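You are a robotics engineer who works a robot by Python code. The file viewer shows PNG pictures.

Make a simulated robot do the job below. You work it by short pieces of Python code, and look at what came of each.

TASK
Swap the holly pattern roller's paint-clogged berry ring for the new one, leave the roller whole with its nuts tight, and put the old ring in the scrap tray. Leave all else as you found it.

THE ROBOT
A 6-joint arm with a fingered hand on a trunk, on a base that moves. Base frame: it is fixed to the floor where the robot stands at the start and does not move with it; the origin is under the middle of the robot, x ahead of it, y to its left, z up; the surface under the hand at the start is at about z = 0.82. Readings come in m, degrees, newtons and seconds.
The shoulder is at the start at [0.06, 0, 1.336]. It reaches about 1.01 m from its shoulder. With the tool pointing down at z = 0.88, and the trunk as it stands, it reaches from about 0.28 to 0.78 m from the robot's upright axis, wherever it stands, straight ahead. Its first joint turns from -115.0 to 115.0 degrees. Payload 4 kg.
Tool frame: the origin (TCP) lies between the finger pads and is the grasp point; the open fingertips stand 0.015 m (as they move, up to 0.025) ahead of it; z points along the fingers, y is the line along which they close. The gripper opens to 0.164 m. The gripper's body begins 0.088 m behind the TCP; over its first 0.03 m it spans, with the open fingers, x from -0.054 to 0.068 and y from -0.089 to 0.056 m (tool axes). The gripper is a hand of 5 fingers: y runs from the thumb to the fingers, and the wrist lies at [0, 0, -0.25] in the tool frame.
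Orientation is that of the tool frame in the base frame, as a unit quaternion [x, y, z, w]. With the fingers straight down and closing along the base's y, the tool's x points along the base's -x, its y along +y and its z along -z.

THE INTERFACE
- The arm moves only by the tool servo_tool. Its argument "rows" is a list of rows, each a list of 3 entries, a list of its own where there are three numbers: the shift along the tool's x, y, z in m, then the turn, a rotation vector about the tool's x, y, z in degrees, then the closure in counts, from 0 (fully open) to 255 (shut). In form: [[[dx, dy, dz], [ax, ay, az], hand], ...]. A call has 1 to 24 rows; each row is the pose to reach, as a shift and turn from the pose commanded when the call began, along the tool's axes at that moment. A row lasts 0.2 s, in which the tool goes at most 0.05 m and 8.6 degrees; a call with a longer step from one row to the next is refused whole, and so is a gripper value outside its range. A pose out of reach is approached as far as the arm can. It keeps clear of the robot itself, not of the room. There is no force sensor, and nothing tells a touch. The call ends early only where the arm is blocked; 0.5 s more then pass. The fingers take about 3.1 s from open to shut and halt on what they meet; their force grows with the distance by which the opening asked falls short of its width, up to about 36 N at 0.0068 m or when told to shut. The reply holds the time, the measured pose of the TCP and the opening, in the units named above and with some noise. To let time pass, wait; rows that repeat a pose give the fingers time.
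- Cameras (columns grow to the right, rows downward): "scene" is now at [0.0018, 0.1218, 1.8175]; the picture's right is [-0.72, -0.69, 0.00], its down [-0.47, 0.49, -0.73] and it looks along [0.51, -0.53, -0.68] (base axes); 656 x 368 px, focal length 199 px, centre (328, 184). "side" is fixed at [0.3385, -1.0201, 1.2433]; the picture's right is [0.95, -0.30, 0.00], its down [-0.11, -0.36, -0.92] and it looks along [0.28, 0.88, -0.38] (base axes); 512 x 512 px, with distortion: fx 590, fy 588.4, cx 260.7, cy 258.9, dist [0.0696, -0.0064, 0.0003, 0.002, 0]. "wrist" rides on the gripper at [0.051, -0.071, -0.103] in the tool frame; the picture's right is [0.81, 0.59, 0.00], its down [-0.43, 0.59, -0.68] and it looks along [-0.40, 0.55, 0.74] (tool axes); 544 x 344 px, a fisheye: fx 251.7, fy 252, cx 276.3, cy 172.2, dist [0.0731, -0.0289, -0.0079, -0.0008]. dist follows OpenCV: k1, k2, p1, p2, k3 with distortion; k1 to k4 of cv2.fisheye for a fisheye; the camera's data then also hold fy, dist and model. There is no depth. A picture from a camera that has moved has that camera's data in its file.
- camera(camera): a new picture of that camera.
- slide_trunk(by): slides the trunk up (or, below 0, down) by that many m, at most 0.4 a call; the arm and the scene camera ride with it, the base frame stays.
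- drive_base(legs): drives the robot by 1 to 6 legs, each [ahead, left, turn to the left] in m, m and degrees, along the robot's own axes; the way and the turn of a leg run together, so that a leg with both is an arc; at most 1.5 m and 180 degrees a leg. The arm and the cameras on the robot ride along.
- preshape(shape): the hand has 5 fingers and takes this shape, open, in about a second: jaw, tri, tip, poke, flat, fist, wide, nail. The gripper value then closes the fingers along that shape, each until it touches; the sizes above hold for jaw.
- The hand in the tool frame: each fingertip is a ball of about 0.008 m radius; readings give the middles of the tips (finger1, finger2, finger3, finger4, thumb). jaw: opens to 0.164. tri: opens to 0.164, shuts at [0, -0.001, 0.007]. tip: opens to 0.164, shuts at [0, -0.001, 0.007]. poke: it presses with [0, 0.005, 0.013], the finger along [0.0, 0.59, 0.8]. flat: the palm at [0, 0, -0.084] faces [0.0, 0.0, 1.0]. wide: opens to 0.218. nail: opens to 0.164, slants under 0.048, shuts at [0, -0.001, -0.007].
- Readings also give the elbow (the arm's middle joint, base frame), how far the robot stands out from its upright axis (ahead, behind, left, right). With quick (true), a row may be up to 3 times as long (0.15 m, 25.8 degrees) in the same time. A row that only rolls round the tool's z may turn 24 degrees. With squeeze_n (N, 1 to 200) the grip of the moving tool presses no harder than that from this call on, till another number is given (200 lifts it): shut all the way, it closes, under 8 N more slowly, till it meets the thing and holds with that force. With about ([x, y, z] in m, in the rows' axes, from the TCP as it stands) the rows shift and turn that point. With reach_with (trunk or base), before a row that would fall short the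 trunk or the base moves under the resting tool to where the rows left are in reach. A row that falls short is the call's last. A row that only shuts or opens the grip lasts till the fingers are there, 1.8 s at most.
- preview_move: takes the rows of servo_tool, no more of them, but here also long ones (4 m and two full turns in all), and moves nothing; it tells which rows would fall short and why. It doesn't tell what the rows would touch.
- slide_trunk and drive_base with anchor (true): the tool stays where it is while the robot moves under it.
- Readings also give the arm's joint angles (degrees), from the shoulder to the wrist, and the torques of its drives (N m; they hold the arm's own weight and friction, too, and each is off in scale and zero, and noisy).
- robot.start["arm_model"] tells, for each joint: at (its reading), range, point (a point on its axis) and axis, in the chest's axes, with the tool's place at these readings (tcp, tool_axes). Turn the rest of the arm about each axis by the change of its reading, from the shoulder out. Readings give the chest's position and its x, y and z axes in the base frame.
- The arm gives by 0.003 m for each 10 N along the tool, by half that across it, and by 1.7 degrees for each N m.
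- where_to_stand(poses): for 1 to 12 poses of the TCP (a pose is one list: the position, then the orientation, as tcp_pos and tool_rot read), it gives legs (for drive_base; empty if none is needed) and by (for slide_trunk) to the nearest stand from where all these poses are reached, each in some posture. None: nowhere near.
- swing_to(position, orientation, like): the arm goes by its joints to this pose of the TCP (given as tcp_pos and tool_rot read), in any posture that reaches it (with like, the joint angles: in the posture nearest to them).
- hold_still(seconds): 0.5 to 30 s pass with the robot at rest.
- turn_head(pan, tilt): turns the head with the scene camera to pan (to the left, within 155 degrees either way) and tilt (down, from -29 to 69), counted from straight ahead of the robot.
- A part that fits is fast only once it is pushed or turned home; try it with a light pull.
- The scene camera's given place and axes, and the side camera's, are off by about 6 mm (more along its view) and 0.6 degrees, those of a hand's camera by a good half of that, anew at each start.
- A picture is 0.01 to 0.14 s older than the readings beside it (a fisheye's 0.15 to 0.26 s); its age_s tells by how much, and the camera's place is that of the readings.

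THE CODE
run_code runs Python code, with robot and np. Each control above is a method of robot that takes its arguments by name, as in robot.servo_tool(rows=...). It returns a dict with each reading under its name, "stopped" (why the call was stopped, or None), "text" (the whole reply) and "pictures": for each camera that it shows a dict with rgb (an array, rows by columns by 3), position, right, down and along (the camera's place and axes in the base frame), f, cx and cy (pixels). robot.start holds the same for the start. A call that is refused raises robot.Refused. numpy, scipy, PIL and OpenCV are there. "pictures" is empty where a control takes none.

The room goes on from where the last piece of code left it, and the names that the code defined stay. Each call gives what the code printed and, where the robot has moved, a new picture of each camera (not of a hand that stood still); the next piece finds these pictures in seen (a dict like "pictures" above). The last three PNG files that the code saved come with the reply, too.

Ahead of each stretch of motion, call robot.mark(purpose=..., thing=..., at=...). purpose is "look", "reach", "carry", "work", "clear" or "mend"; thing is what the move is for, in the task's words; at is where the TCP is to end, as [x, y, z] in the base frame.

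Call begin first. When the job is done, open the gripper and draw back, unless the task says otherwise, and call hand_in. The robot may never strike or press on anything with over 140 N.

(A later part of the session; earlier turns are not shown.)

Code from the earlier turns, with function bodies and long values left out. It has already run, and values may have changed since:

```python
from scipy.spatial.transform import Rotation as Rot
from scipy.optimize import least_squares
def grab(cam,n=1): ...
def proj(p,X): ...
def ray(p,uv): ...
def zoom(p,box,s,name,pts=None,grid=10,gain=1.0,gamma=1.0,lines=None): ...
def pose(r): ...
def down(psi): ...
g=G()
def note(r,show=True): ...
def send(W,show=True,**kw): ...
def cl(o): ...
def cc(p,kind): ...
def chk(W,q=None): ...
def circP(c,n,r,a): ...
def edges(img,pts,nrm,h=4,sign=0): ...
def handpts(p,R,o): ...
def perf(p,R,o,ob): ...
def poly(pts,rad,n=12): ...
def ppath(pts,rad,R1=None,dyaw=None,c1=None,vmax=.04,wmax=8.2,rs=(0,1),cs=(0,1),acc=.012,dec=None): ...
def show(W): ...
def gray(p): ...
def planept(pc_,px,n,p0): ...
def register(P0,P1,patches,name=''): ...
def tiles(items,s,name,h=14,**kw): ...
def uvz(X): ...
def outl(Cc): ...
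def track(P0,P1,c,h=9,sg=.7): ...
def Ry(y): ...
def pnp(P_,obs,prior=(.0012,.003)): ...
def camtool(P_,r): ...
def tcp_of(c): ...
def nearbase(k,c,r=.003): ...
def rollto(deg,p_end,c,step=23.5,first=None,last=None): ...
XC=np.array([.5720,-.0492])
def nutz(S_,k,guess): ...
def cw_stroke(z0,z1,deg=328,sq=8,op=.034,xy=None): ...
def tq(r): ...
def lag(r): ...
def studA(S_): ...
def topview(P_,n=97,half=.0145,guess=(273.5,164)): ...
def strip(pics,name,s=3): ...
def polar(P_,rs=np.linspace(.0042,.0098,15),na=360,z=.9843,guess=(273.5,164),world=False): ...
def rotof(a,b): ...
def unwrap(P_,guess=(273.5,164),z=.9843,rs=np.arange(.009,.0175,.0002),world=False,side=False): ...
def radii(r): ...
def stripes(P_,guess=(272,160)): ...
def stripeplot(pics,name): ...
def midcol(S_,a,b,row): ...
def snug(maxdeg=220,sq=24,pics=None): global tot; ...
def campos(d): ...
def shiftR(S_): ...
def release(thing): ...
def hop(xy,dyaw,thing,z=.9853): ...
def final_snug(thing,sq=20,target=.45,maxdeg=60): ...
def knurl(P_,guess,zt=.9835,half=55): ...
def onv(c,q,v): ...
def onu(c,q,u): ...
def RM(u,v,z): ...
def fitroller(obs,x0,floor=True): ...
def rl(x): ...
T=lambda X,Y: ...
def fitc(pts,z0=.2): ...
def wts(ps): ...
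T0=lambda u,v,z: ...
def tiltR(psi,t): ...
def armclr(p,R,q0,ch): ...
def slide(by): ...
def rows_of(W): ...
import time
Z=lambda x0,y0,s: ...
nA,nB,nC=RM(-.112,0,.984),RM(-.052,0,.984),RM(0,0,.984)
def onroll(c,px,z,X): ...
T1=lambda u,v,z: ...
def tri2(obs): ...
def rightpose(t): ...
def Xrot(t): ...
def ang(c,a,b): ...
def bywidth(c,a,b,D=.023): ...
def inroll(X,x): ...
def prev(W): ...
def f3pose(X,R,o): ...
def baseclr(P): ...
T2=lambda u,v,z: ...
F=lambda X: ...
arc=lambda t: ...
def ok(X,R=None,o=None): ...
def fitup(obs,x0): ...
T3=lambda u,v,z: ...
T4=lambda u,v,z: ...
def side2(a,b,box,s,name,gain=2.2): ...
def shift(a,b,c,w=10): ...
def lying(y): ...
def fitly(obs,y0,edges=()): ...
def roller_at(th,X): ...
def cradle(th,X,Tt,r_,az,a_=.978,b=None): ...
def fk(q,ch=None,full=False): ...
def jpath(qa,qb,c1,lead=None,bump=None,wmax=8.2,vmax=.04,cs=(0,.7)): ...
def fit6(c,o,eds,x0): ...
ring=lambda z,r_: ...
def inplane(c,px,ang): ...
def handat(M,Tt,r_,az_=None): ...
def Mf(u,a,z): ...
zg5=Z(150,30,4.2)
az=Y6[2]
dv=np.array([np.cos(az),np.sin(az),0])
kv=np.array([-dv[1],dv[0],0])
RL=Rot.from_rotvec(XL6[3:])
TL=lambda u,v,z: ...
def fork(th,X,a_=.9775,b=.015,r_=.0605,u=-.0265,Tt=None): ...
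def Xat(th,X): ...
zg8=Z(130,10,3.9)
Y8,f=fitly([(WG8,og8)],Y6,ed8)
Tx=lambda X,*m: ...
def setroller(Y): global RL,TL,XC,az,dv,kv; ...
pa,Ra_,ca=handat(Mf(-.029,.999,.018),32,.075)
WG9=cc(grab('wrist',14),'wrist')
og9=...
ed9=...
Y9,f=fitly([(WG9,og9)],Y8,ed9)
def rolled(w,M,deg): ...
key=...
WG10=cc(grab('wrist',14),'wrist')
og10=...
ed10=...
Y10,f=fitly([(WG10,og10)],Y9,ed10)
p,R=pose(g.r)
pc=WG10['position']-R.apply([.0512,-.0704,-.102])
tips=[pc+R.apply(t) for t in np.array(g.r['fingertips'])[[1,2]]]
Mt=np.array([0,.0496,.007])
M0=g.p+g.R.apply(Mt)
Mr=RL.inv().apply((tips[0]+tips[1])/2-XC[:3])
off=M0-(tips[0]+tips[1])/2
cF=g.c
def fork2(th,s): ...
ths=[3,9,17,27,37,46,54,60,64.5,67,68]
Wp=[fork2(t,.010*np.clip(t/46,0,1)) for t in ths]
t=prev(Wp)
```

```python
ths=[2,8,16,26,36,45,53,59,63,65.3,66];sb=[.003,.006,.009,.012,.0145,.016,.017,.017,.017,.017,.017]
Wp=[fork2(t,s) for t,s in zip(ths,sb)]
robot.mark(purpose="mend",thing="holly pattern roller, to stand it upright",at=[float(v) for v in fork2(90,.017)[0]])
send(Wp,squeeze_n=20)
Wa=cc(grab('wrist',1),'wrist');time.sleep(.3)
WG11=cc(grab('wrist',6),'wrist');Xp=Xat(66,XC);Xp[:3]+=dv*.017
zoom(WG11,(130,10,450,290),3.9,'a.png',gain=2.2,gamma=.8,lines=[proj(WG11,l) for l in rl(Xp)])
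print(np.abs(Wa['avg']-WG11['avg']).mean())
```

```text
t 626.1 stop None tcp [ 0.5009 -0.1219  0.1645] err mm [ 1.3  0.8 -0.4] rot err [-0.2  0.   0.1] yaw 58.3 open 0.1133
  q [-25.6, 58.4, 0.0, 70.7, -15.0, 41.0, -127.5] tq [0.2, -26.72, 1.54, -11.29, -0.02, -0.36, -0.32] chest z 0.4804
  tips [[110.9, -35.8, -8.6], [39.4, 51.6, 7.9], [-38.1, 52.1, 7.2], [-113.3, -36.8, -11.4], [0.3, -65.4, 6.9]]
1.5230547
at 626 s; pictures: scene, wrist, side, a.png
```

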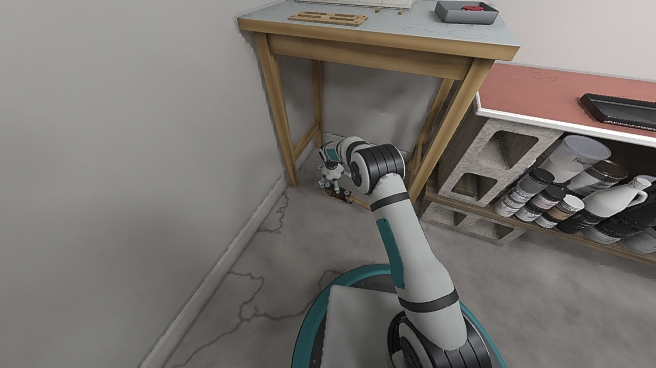

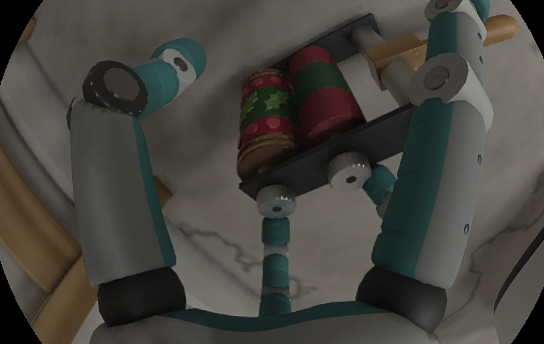

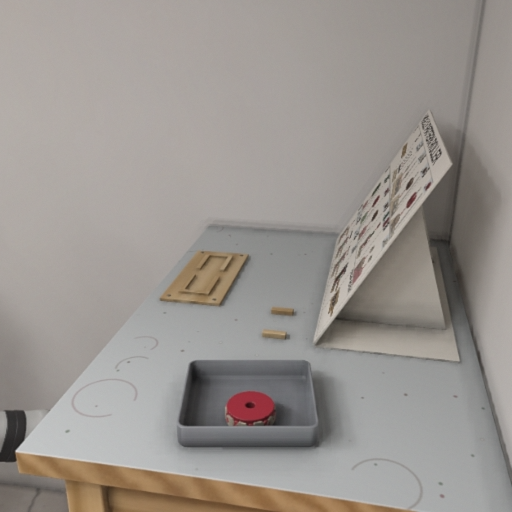

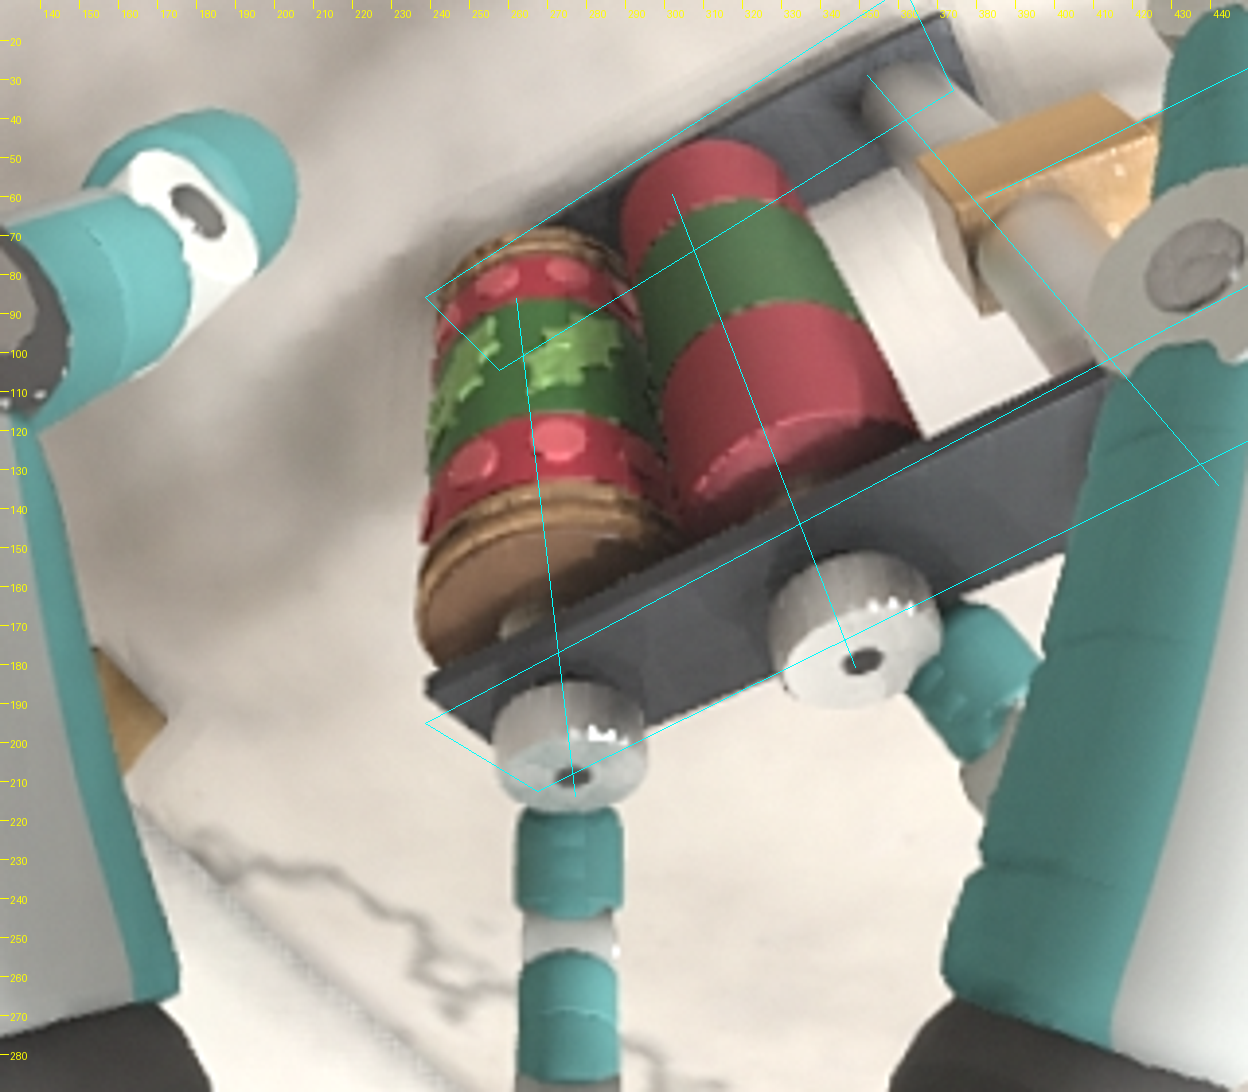

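```python
WG11=cc(grab('wrist',10),'wrist')
og11=[(nB,zg8(862,660)),(nC,zg8(573,777)),(RM(.019,.0165,.968),zg8(426,697)),(RM(.019,.0165,.964),zg8(426,681)),(RM(-.131,.0165,.830),zg8(944,19)),(RM(-.131,.0165,.826),zg8(939,11))]
ed11=[(-.052,.0225,zg8(795,185)),(-.052,.0225,zg8(858,312)),(-.052,.0225,zg8(918,430)),(-.112,.0125,zg8(985,275)),(-.112,.0125,zg8(1050,375)),(-.112,.0125,zg8(868,125)),(0,.0255,zg8(438,330)),(0,.0255,zg8(425,520))]
def fitlean(c,o,eds,x0,lines=()):
    def X(y):
        d=np.array([np.cos(y[2]),np.sin(y[2]),0]);k=np.array([-d[1],d[0],0]);R=Rot.from_rotvec(-k*y[3])*Rot.from_euler('z',y[2]+np.pi/2)
        return np.r_[np.array([y[0],y[1],y[4]])-R.apply(RM(-.056,-.0165,.826)),R.as_rotvec()]
    def res(y):
        x=X(y);R=Rot.from_rotvec(x[3:]);e=[]
        for u,r_,q in eds:
            o_,d_=ray(c,q);a=R.apply([0,0,1]);n=np.cross(d_,a);n/=np.linalg.norm(n);e.append((abs((R.apply(RM(u,0,.9))+x[:3]-o_)@n)-r_)/.001)
        for v,z,q in lines:
            o_,d_=ray(c,q);a=R.apply([1,0,0]);n=np.cross(d_,a);n/=np.linalg.norm(n);e.append(((R.apply(RM(0,v,z))+x[:3]-o_)@n)/.0007)
        return np.r_[np.concatenate([proj(c,R.apply(m)+x[:3])[0]-q for m,q in o]),e,y[4]/.002]
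    r=least_squares(res,x0,x_scale=[.01,.01,.1,.1,.01]);return X(r.x),r.x,np.round(r.fun,1)
e0=Tx(Xp,-.056,-.0165,.826)
X11,y11,f=fitlean(WG11,og11,ed11,[e0[0],e0[1],az,np.radians(24),0],[(.0165,.968,zg8(1100,372)),(-.0165,.968,zg8(1060,553)),(-.0165,.968,zg8(700,703)),(-.0165,.830,zg8(850,190))]);print(e0,y11,np.degrees(y11[2:4]),f)
p,R=pose(g.r);pc=WG11['position']-R.apply([.0512,-.0704,-.102]);print(pc-g.p)
tips=[pc+R.apply(t) for t in np.array(g.r['fingertips'])[[1,2]]];print([inroll(X,X11) for X in tips],[np.round(proj(WG11,X)[0],1) for X in tips],zg8(975,660),zg8(568,835))
zoom(WG11,(130,10,450,290),3.9,'a.png',gain=2.2,gamma=.8,lines=[proj(WG11,l) for l in rl(X11)])
```

```text
[ 0.4962 -0.1573  0.0032] [ 0.4893 -0.1575 -0.6114  0.3797  0.0009] [-35.03    21.7569] [ 0.1 -0.4 -0.3  0.1 -0.6 -0.4 -0.4 -0.9  0.3 -1.3  0.1 -0.3  1.6 -0.2 -0.4 -0.7  0.4 -1.2  1.3  1.1 -1.1  0.2 -1.1  0.2  0.4]
[ 0.0011 -0.0016 -0.0007]
[array([-64.4, -14.9, 979.2]), array([ 12.9, -19.6, 981.4])] [array([374.1, 176.8]), array([275.4, 223. ])] [379.5    178.7308] [275.141  223.6026]
at 626 s; pictures: a.png
```

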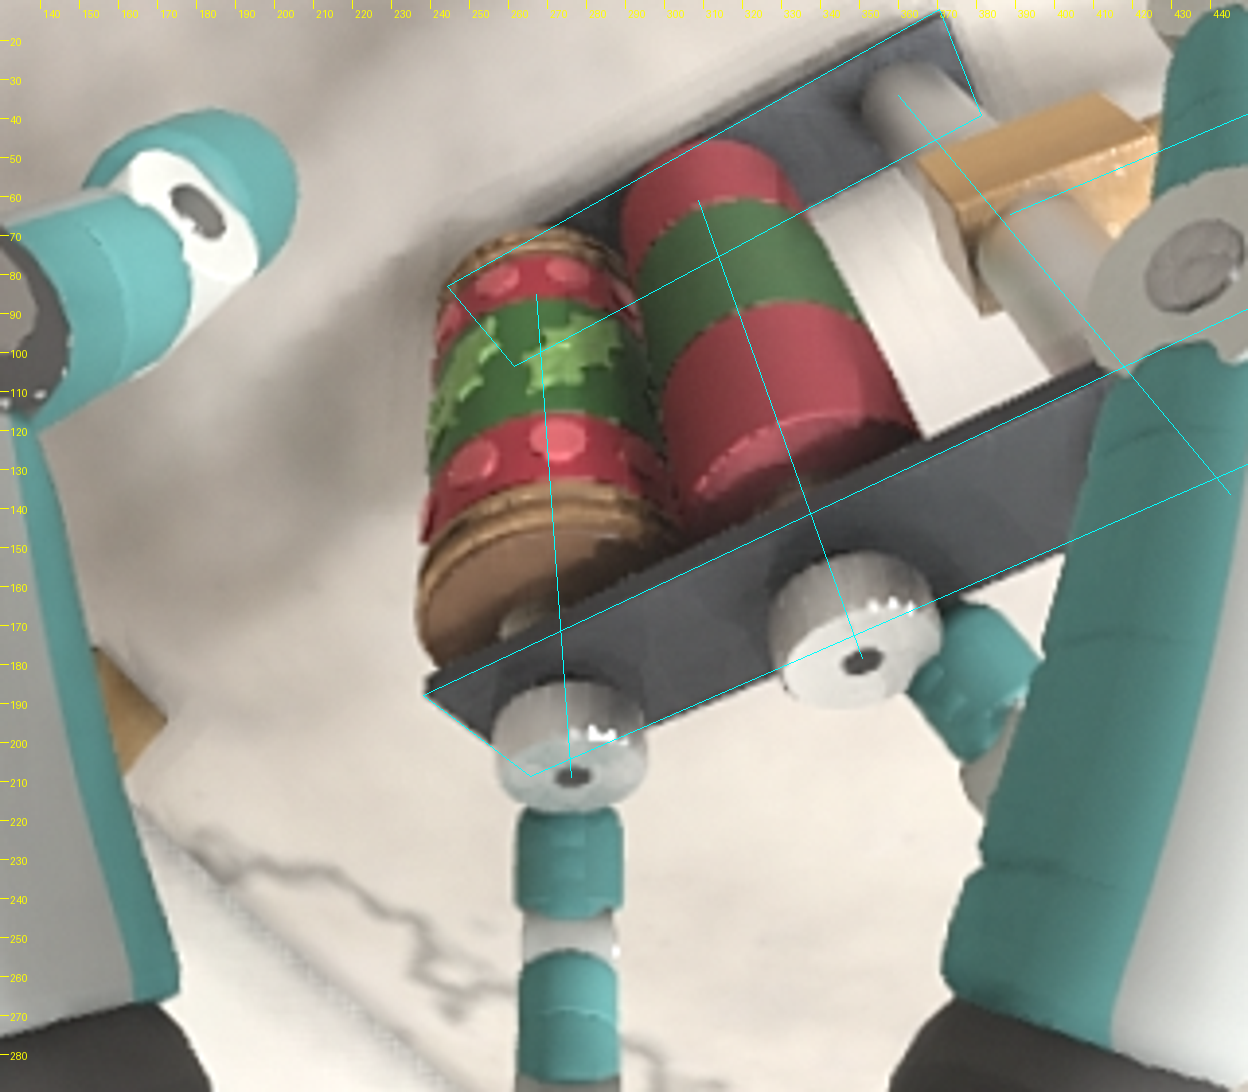

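```python
def Xlean(y,lean):
    d=np.array([np.cos(y[2]),np.sin(y[2]),0]);k=np.array([-d[1],d[0],0]);R=Rot.from_rotvec(-k*np.radians(lean))*Rot.from_euler('z',y[2]+np.pi/2)
    return np.r_[np.array([y[0],y[1],y[4]])-R.apply(RM(-.056,-.0165,.826)),R.as_rotvec()]
print('handle tip',onroll(WG11,(515,25),.898,X11))
tp=np.array(g.r['fingertips'])[[1,2]];Mt=tp.mean(0);off=g.p-pc
t0=[inroll(X,X11)/1000 for X in tips];t1=[np.array([-.069,-.010,.9725]),np.array([.008,-.0175,.977])]
d11=np.array([np.cos(y11[2]),np.sin(y11[2]),0]);z0_=g.R.apply([0,0,1])
def guide(lean,f,Tt):
    X=Xlean(y11,lean);P=[Tx(X,*(a+(b-a)*f)) for a,b in zip(t0,t1)]
    x=P[0]-P[1];x/=np.linalg.norm(x);z=d11*np.sin(np.radians(Tt))+[0,0,-np.cos(np.radians(Tt))];z-=x*(x@z);z/=np.linalg.norm(z)
    Rh=Rot.from_matrix(np.array([x,np.cross(z,x),z]).T);return ((P[0]+P[1])/2-Rh.apply(Mt)+off,Rh,cF)
L0=np.degrees(y11[3]);w=guide(L0,0,14.4);print(w[0]-g.p,np.degrees((w[1]*g.R.inv()).as_rotvec()))
plan=[(21,.2),(19.8,.55),(18.3,.9),(16.6,1),(14.8,1),(13,1),(11.2,1),(9.4,1),(7.6,1),(5.8,1),(4,1),(2.6,1),(1.6,1),(1.2,1)]
Wp=[guide(l,f,10+4.4*l/L0) for l,f in plan];Q=chk(Wp);t=prev(Wp);print(t)
```

```text
handle tip [-252.6  -14.6]
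[ 0.0002  0.0002 -0.0001] [ 0.2054 -0.091   0.6764]
rows 14 q min [ -25.   58.    0.   56.  -14.   40. -143.] max [ -20.   66.    0.   71.   -4.   48. -130.] end [ -20.   66.    0.   56.   -4.   48. -143.]
every row is in reach
fingertips at the last pose, as now bent (base frame): [[0.521, -0.274, 0.175], [0.484, -0.167, 0.148], [0.522, -0.102, 0.152], [0.631, -0.078, 0.19], [0.603, -0.191, 0.171]]
at 626 s; pictures: scene, wrist, side
```

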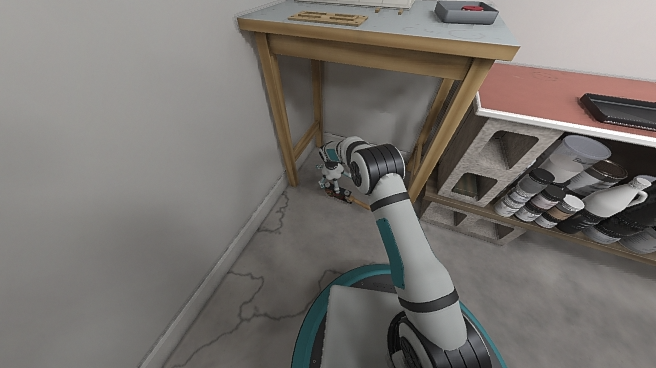

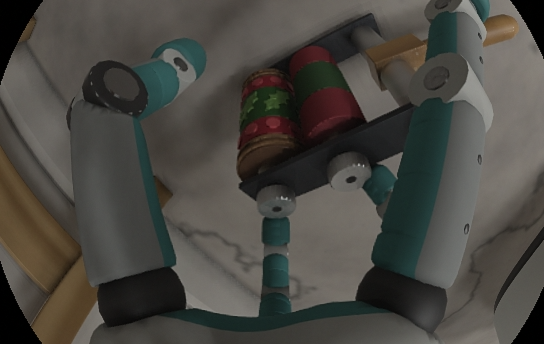

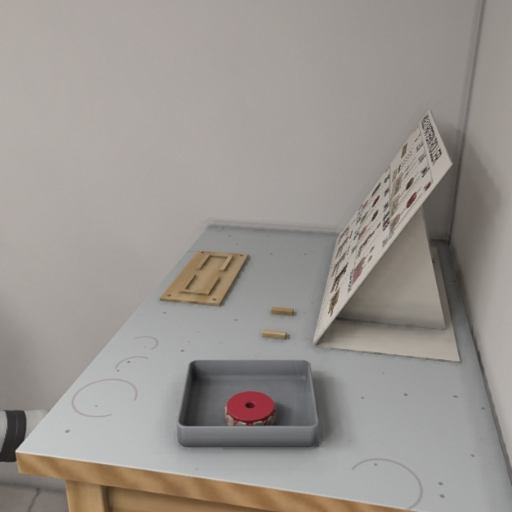

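```python
send(Wp,squeeze_n=20);time.sleep(.8)
WG12=cc(grab('wrist',8),'wrist');XU2=Xlean(y11,0)
zoom(WG12,(130,10,450,290),3.9,'a.png',gain=2.2,gamma=.8,lines=[proj(WG12,l) for l in rl(XU2)])
```

```text
t 629.4 stop None tcp [ 0.5462 -0.1606  0.1664] err mm [ 0.5 -1.1 -0.6] rot err [-0.2  0.4  0.1] yaw 60.1 open 0.1154
  q [-20.0, 65.9, 0.0, 55.0, -4.2, 49.1, -143.3] tq [0.81, -27.09, 1.64, -11.86, 0.0, -0.64, -0.42] chest z 0.4804
  tips [[113.0, -35.6, -10.5], [38.2, 54.2, 5.8], [-38.2, 53.2, 6.4], [-113.3, -36.8, -11.4], [0.3, -65.4, 6.9]]
at 630 s; pictures: scene, wrist, side, a.png
```

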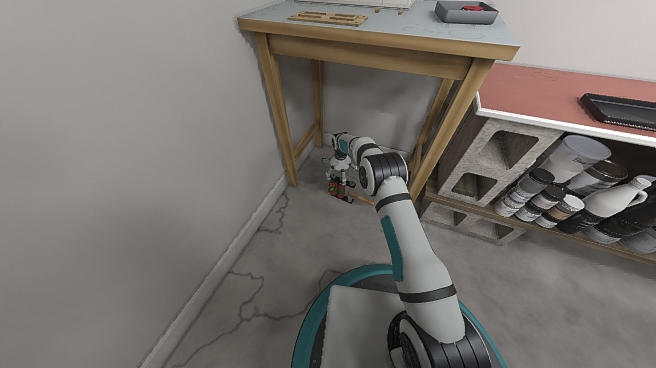

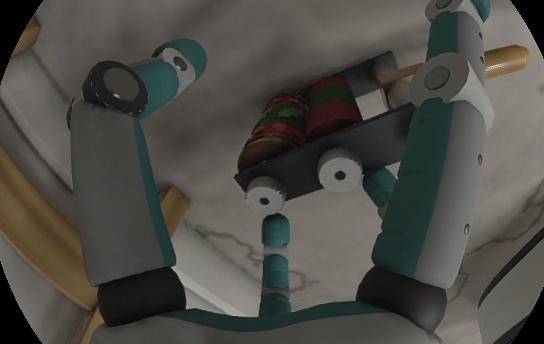

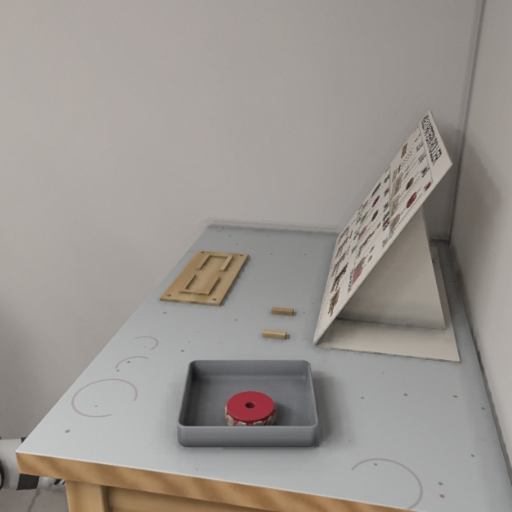

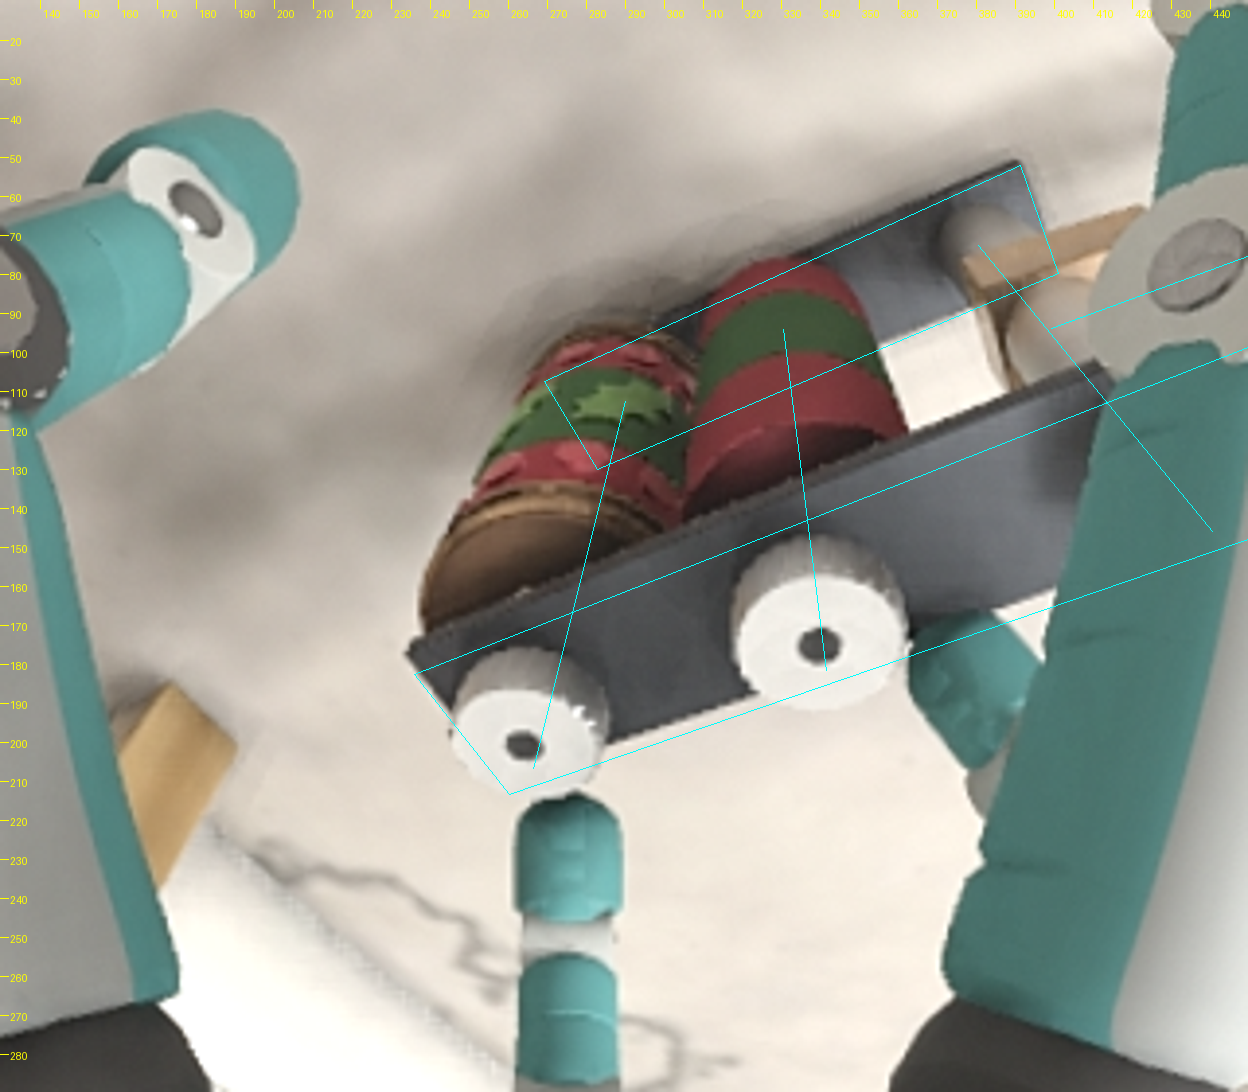

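```python
og12=[(nB,zg8(818,646)),(nC,zg8(524,746)),(RM(.019,.0165,.968),zg8(404,657)),(RM(-.131,.0165,.830),zg8(1022,166)),(RM(-.131,.0165,.826),zg8(1016,158))]
ed12=[(-.052,.0225,zg8(868,320)),(-.052,.0225,zg8(905,430)),(-.052,.0225,zg8(700,345)),(0,.0255,zg8(480,475))]
X12,y12,f=fitlean(WG12,og12,ed12,list(y11[:3])+[0,0],[(.0165,.968,zg8(1100,378)),(-.0165,.968,zg8(1055,586)),(-.0165,.968,zg8(680,717)),(-.0165,.830,zg8(920,330))]);print(y12,np.degrees(y12[2:4]),f)
XU2=Xlean(y12,0);Gc=Tx(XU2,-.035,0,.919);psi5=np.degrees(y12[2])+90+198-180;print(Gc,psi5)
dbase=np.array([.10,.004,0]);Pab=np.array([Gc[0],Gc[1],.21])-dbase
d12=np.array([np.cos(y12[2]),np.sin(y12[2]),0])
robot.mark(purpose="mend",thing="holly pattern roller, five-finger grip round its rings",at=[float(v) for v in Gc])
Wp=ppath([g.p-d12*.012+[0,0,.008],g.p-d12*.03+[0,0,.046],Pab],.015,R1=down(psi5),vmax=.03,rs=(.35,1));Q=chk(Wp);t=prev(Wp);print(t)
print([round(float(np.min([(p+R.apply(tt))[2] for tt in np.array(g.r['fingertips'])])),3) for p,R,c in Wp])
```

```text
[ 0.4906 -0.1585 -0.6147 -0.0154 -0.    ] [-35.2219  -0.8846] [-0.4 -0.  -0.5  0.1  0.2 -1.  -0.1 -0.9  0.4  0.6  0.7 -0.1  0.1  1.2  0.4 -0.9 -0.6  0.5 -0. ]
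[ 0.5162 -0.1508  0.093 ] 72.77814384128357
rows 9 q min [ -21.   47.    0.   58.   -4.   47. -158.] max [ -20.   65.    0.   83.    0.   50. -141.] end [ -20.   47.    0.   83.    0.   50. -158.]
every row is in reach
fingertips at the last pose, as now bent (base frame): [[0.418, -0.272, 0.219], [0.354, -0.176, 0.203], [0.378, -0.102, 0.202], [0.486, -0.057, 0.22], [0.479, -0.174, 0.202]]
[0.153, 0.166, 0.189, 0.197, 0.2, 0.202, 0.203, 0.203, 0.203]
at 630 s; pictures: scene, wrist, side
```

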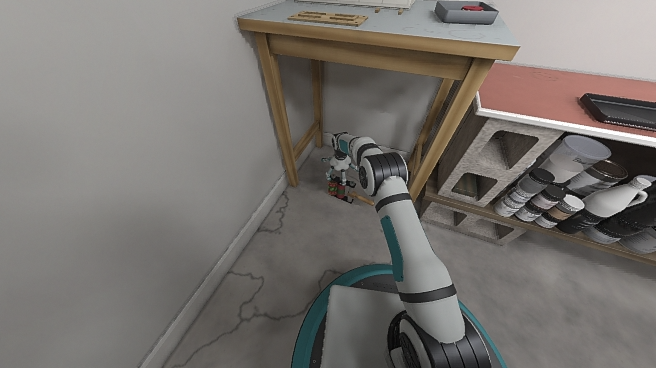

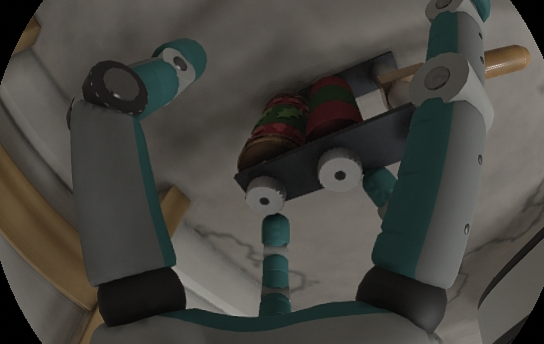

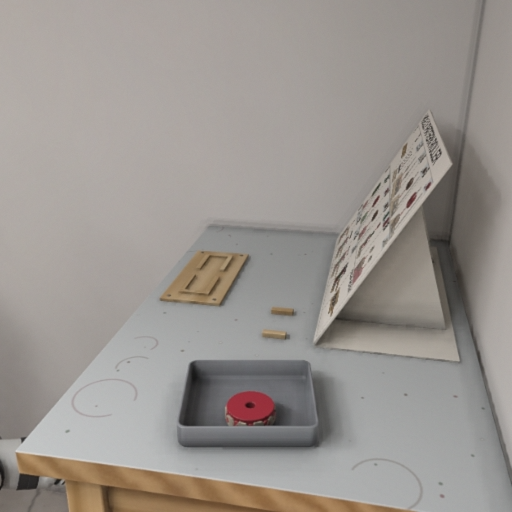

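```python
send(Wp)
r=robot.preshape(shape='jaw');g.c=0;note(r,False)
h=np.radians(g.r['robot x, y, heading'][2]);leg=[float(np.cos(h)*dbase[0]+np.sin(h)*dbase[1]),float(-np.sin(h)*dbase[0]+np.cos(h)*dbase[1]),0]
r=robot.drive_base(legs=[leg]);g.p,g.R=pose(r);note(r);print(r['robot x, y, heading'],r['chest position'])
time.sleep(.4)
WG13=cc(grab('wrist',12),'wrist')
zoom(WG13,(150,0,430,220),4.4,'a.png',gain=2.2,gamma=.8,lines=[proj(WG13,l) for l in rl(XU2)])
```

```text
t 631.9 stop None tcp [ 0.4186 -0.1549  0.2095] err mm [ 2.4 -0.1 -0.5] rot err [ 0.1 -0.1 -0. ] yaw 72.8 open 0.1142
  q [-20.1, 47.2, 0.0, 82.8, 0.0, 49.7, -157.9] tq [0.76, -22.83, 1.65, -11.28, 0.22, 0.02, -0.41] chest z 0.4804
  tips [[113.0, -35.6, -10.5], [38.0, 52.8, 7.7], [-38.2, 53.2, 6.4], [-113.3, -36.8, -11.4], [0.3, -65.4, 6.9]]
t 634.2 stop None tcp [ 0.5182 -0.1502  0.2101] err mm [0. 0. 0.] rot err [0. 0. 0.] yaw 72.8 open 0.1637
  q [-20.1, 47.3, 0.0, 82.8, 0.0, 49.8, -157.9] tq [0.08, -22.66, 1.42, -10.67, 0.14, 0.09, -0.4] chest z 0.4799
  tips [[86.0, -28.0, 7.0], [53.6, 73.2, 7.5], [-52.9, 73.3, 6.4], [-85.4, -27.3, 6.0], [-0.6, -89.7, 5.6]]
[-0.1589, -0.1882, -15.0] [-0.1592, -0.1874, 0.4799]
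at 634 s; pictures: scene, wrist, side, a.png
```

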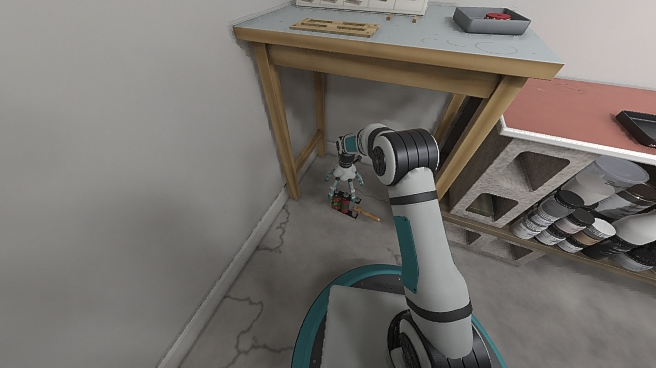

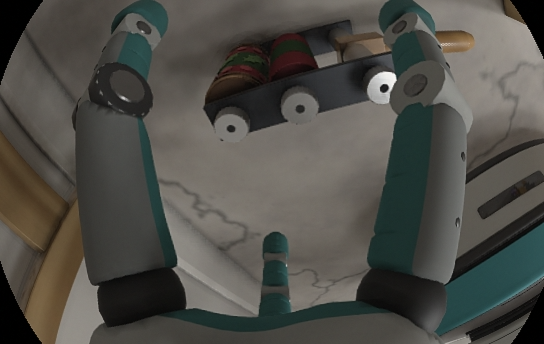

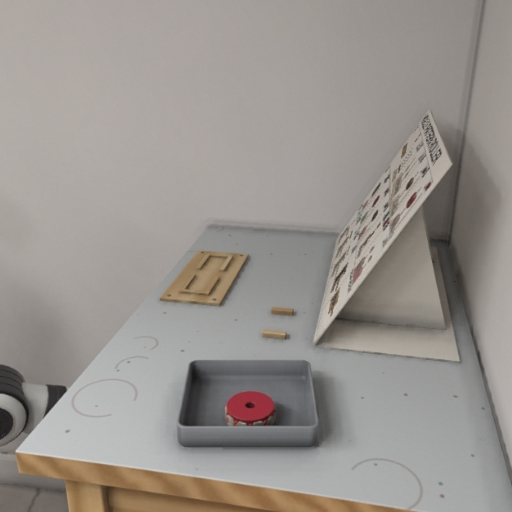

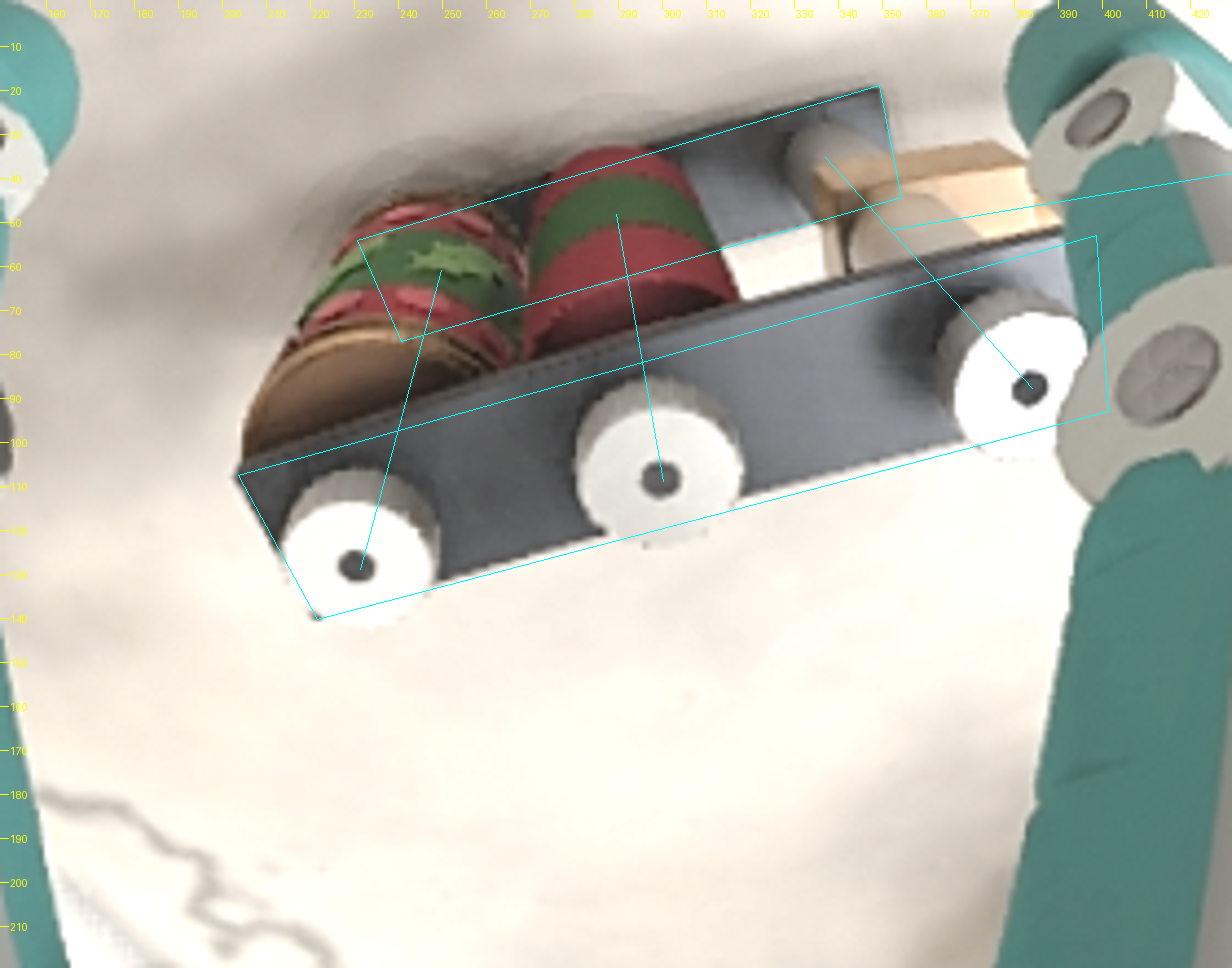

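```python
z13=Z(150,0,4.4)
o13=[(nA,z13(1029,388)),(nB,z13(661,480)),(nC,z13(356,566)),(RM(.019,.0165,.968),z13(236,475)),(RM(.019,-.0165,.968),z13(315,621)),(RM(-.131,.0165,.830),z13(882,92))]
X13,f=fitup([(WG13,o13)],XU2);print(X13,np.degrees(X13[5]),f)
p,R=pose(g.r);pc=WG13['position']-R.apply([.0512,-.0704,-.102]);print(pc-g.p)
G5=Tx(X13,-.035,0,.919)+(g.p-pc)*.5;R5=down(np.degrees(X13[5])+18);print(G5)
robot.mark(purpose="mend",thing="holly pattern roller, five-finger grip round its rings",at=[float(v) for v in G5])
Wp=ppath([G5+[0,0,.08],G5],.02,R1=R5,c1=cl(.158),vmax=.025,rs=(0,.4));Q=chk(Wp);t=prev(Wp);print(t)
if t.startswith('every'): send(Wp,squeeze_n=4)
time.sleep(.6)
WG14=cc(grab('wrist',8),'wrist')
zoom(WG14,(60,0,500,344),2.8,'a.png',gain=2.2,gamma=.8,grid=20,lines=[proj(WG14,l) for l in rl(X13)])
```

```text
[ 0.5368 -0.122  -0.0003  0.      0.      0.9526] 54.580005609177896 [ 0.   0.4 -0.2  0.2  0.4  0.4 -0.1 -0.1 -0.1 -0.6 -0.1 -0.8 -0.1]
[-0.0004 -0.0018  0.0007]
[ 0.5167 -0.1496  0.0924]
rows 8 q min [ -20.   48.    0.   79.    0.   41. -158.] max [ -20.   60.    0.   82.    0.   50. -158.] end [ -20.   60.    0.   79.    0.   41. -158.]
every row is in reach
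fingertips at the last pose, as now bent (base frame): [[0.517, -0.24, 0.085], [0.431, -0.178, 0.085], [0.462, -0.077, 0.085], [0.568, -0.076, 0.086], [0.602, -0.176, 0.086]]
t 636.1 stop None tcp [ 0.5153 -0.1501  0.0913] err mm [-1.4 -0.5 -1.1] rot err [0.  0.  0.2] yaw 72.8 open 0.1591
  q [-20.2, 60.0, 0.0, 79.1, 0.0, 40.8, -157.8] tq [0.48, -25.98, 1.53, -9.55, 0.22, -0.04, -0.35] chest z 0.4799
  tips [[82.9, -27.0, 7.7], [50.5, 71.2, 6.9], [-51.6, 69.5, 7.1], [-83.5, -27.0, 7.5], [-0.6, -87.7, 6.2]]
at 636 s; pictures: scene, wrist, side, a.png
```

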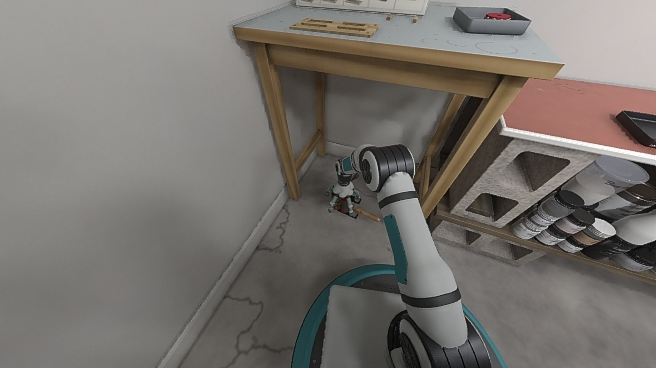

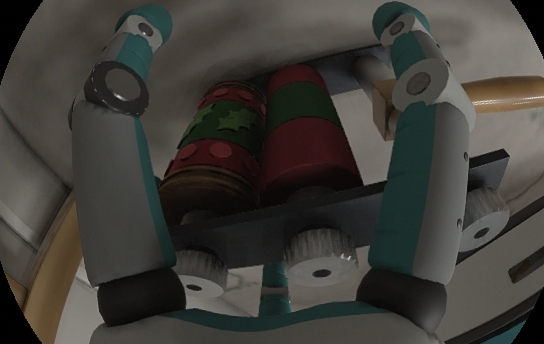

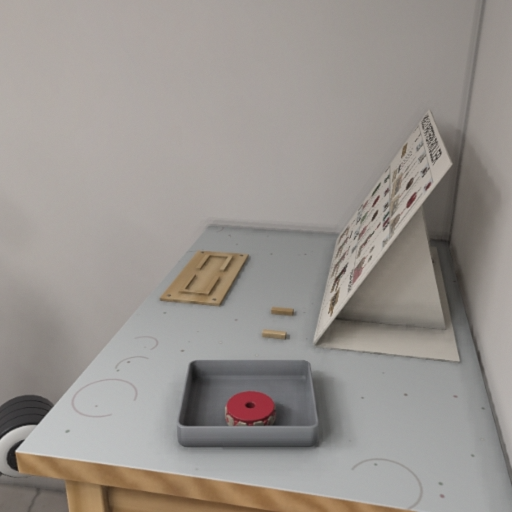

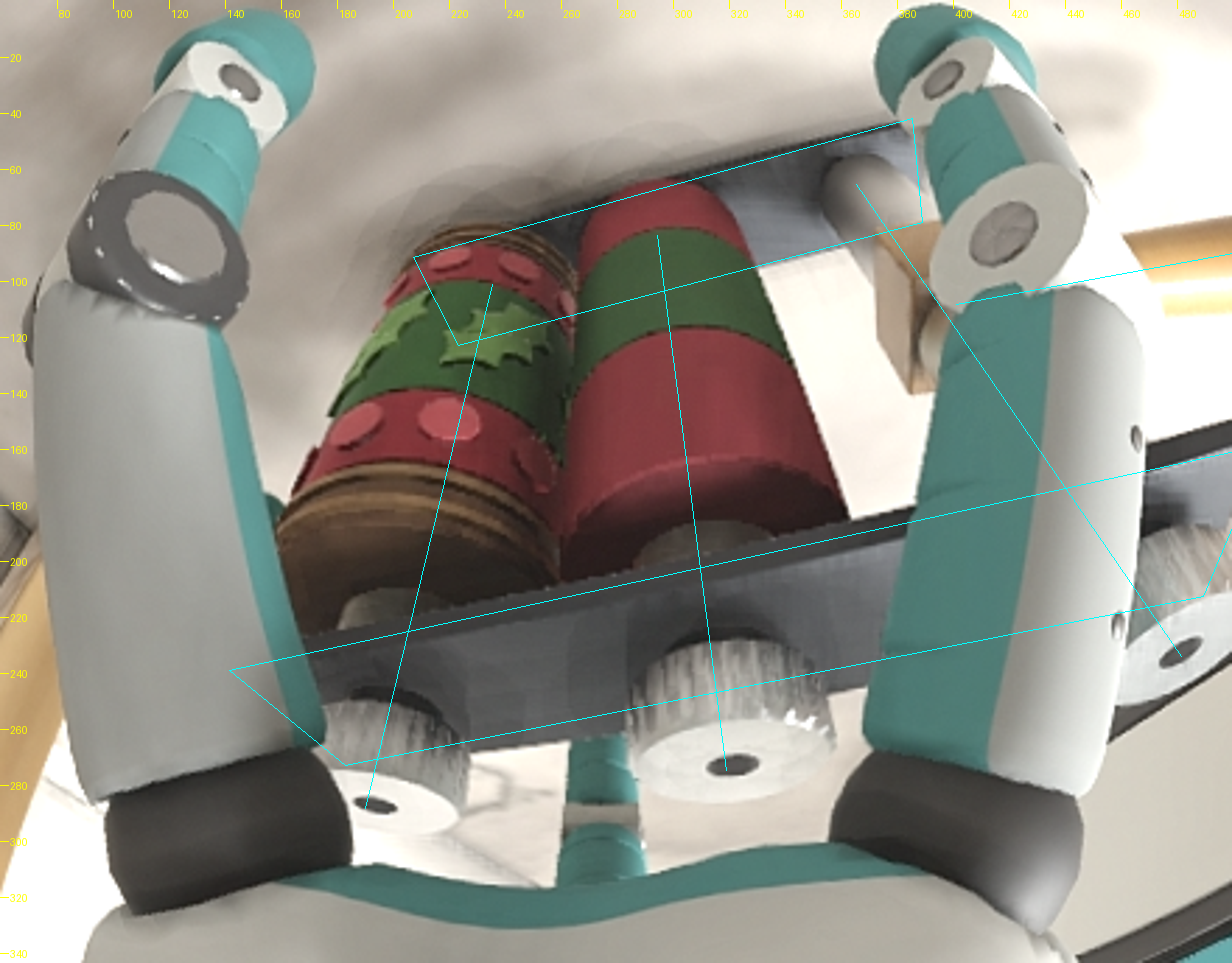

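```python
send([(G5,R5,255)],squeeze_n=4)
o0=g.r['opening'];print(o0)
for k in range(3):
    rr=np.linalg.norm(np.array(g.r['fingertips'])[:,:2],axis=1)
    if rr[4]<.028: break
    send([(G5,R5,255)]*5,squeeze_n=4)
time.sleep(.4)
print(np.round(np.linalg.norm(np.array(g.r['fingertips'])[:,:2],axis=1)*1000,1))
WG15=cc(grab('wrist',8),'wrist')
zoom(WG15,(60,0,500,344),2.8,'a.png',gain=2.2,gamma=.8,grid=20,lines=[proj(WG15,l) for l in rl(X13)])
```

```text
t 641.6 stop None tcp [ 0.5151 -0.15    0.0916] err mm [-1.6 -0.4 -0.8] rot err [0.  0.  0.2] yaw 72.8 open 0.0433
  q [-20.2, 60.0, 0.0, 79.2, 0.0, 40.7, -157.9] tq [0.64, -24.05, 1.33, -9.58, 0.15, 0.0, -0.29] chest z 0.4799
  tips [[40.8, -13.5, 7.1], [24.8, 34.0, 6.9], [-9.6, 13.8, 6.7], [-64.5, -20.5, 6.2], [-0.1, -18.0, 7.0]]
0.0433
[43.  42.1 16.8 67.7 18. ]
at 642 s; pictures: scene, wrist, side, a.png
```

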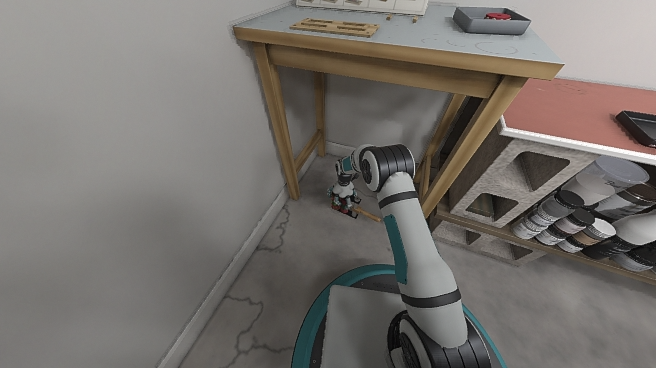

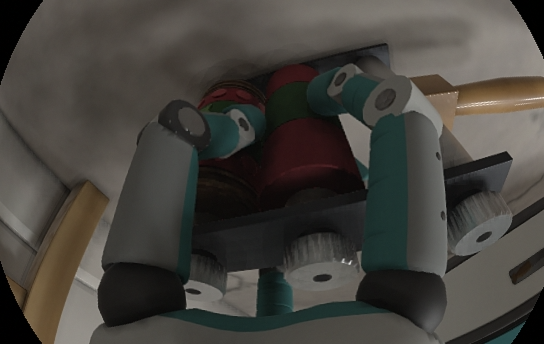

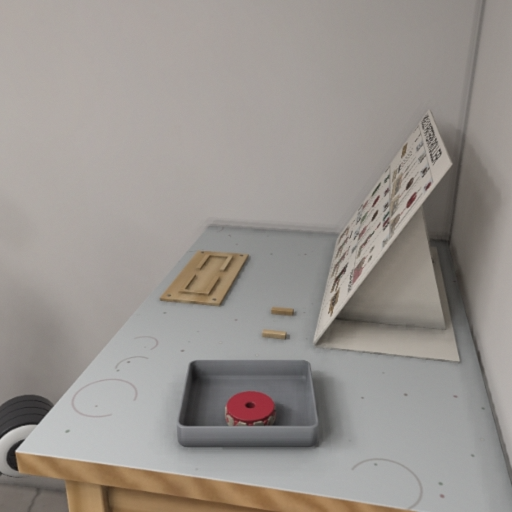

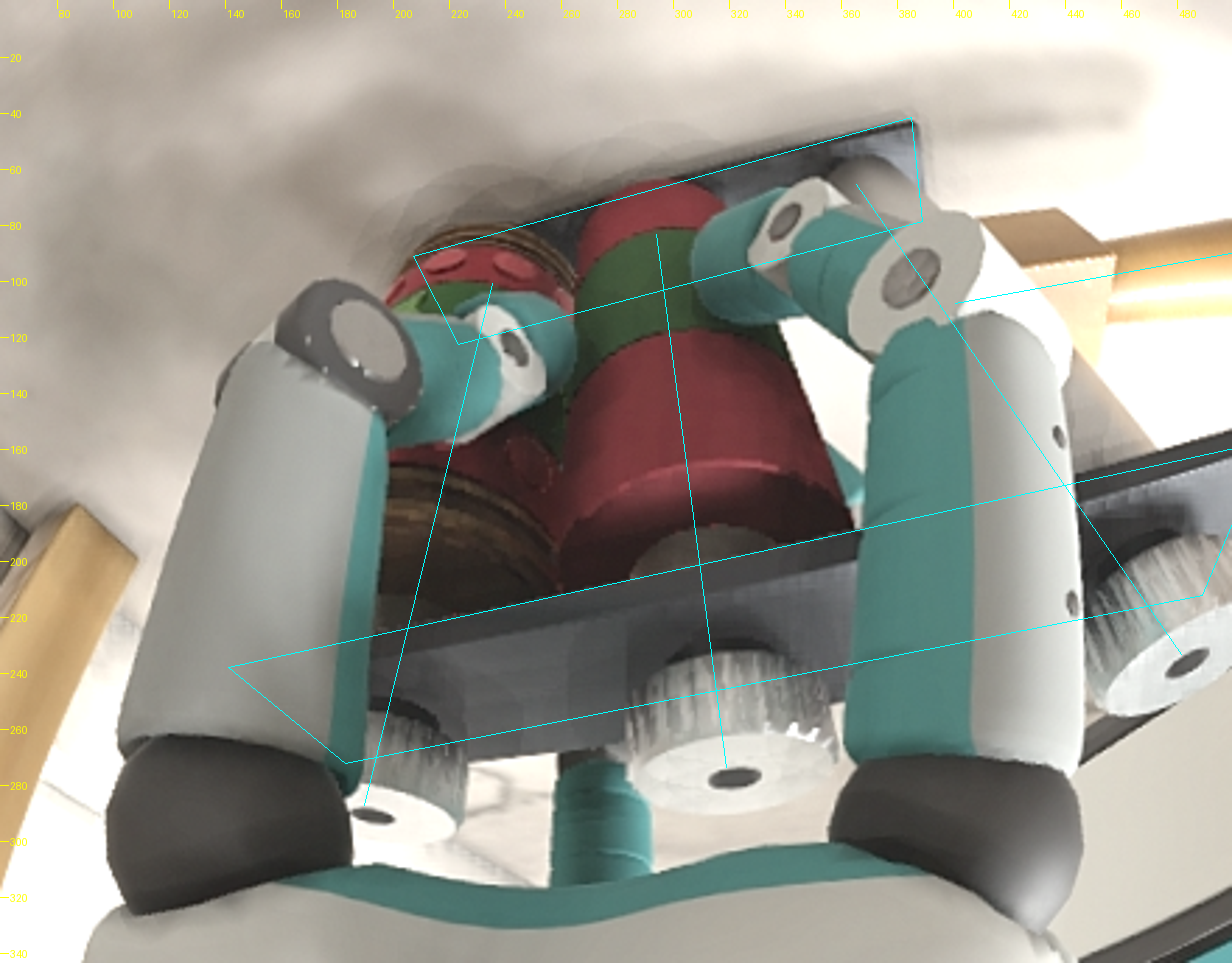

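```python
def rads(): return np.round(np.linalg.norm(np.array(g.r['fingertips'])[:,:2],axis=1)*1000,1)
send([(G5,R5,255)]*4,squeeze_n=13);print(rads());time.sleep(.3)
WH0=cc(grab('wrist',4),'wrist')
FE=[(322,277),(484,237),(386,44),(505,155),(457,92)]
print([shift(WG15,WH0,c,8) for c in FE])
robot.mark(purpose="mend",thing="holly pattern roller, lift off the floor",at=[float(v) for v in G5+[0,0,.012]])
send([(G5+[0,0,z],R5,255) for z in(.002,.006,.010,.012)],squeeze_n=13);print(rads())
seq=[]
for k in range(3):
    time.sleep(.3 if k==0 else .05);seq.append(cc(grab('wrist',3),'wrist'));print(g.r['time_s'],[shift(WH0,seq[-1],c,8) for c in FE])
    if k<2: r=robot.hold_still(seconds=1.5);note(r,False);print(rads())
side2(WH0,seq[-1],(150,20,544,320),1.9,'a.png')
```

```text
t 642.7 stop None tcp [ 0.5167 -0.1489  0.0935] err mm [-0.   0.7  1.1] rot err [-0.1 -0.4  0.2] yaw 72.8 open 0.0412
  q [-20.2, 59.7, 0.0, 79.3, 0.0, 40.6, -157.8] tq [1.17, -20.56, 1.41, -7.72, 0.28, 0.08, -0.39] chest z 0.48
  tips [[33.8, -14.0, 5.5], [21.5, 31.4, 5.1], [-6.8, 5.5, 1.8], [-62.6, -19.1, 6.3], [0.1, -11.2, 3.4]]
[36.6 38.1  8.7 65.4 11.2]
[(np.float64(-2.26), np.float64(-8.3), 0.96), (np.float64(-2.18), np.float64(-6.98), 0.96), (np.float64(-0.55), np.float64(-1.37), 0.95), (np.float64(-3.13), np.float64(-5.8), 0.99), (np.float64(-2.07), np.float64(-4.04), 0.98)]
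t 644.3 stop None tcp [ 0.5183 -0.1492  0.1068] err mm [1.6 0.4 2.4] rot err [ 0.8 -1.4  0.3] yaw 72.9 open 0.0386
  q [-19.9, 57.7, 0.0, 81.1, 1.0, 39.6, -159.0] tq [0.97, -21.13, 1.6, -8.22, -0.41, 0.65, -0.31] chest z 0.4798
  tips [[27.7, -12.8, 4.1], [14.9, 34.4, 4.5], [-5.9, 4.9, 4.6], [-58.8, -24.2, 6.6], [0.4, -8.5, 2.2]]
[30.5 37.5  7.7 63.6  8.5]
644.3 [(np.float64(-10.82), np.float64(-1.27), -0.48), None, (np.float64(2.17), np.float64(9.78), 0.91), (np.float64(0.99), np.float64(-7.19), 0.63), (np.float64(-6.76), np.float64(9.89), 0.97)]
[25.9 34.   7.  65.2  9.3]
646.2 [None, None, None, None, None]
[26.5 32.2  7.  65.2  9.3]
647.8 [None, None, None, None, None]
at 648 s; pictures: scene, wrist, side, t1.png, t2.png, a.png
```

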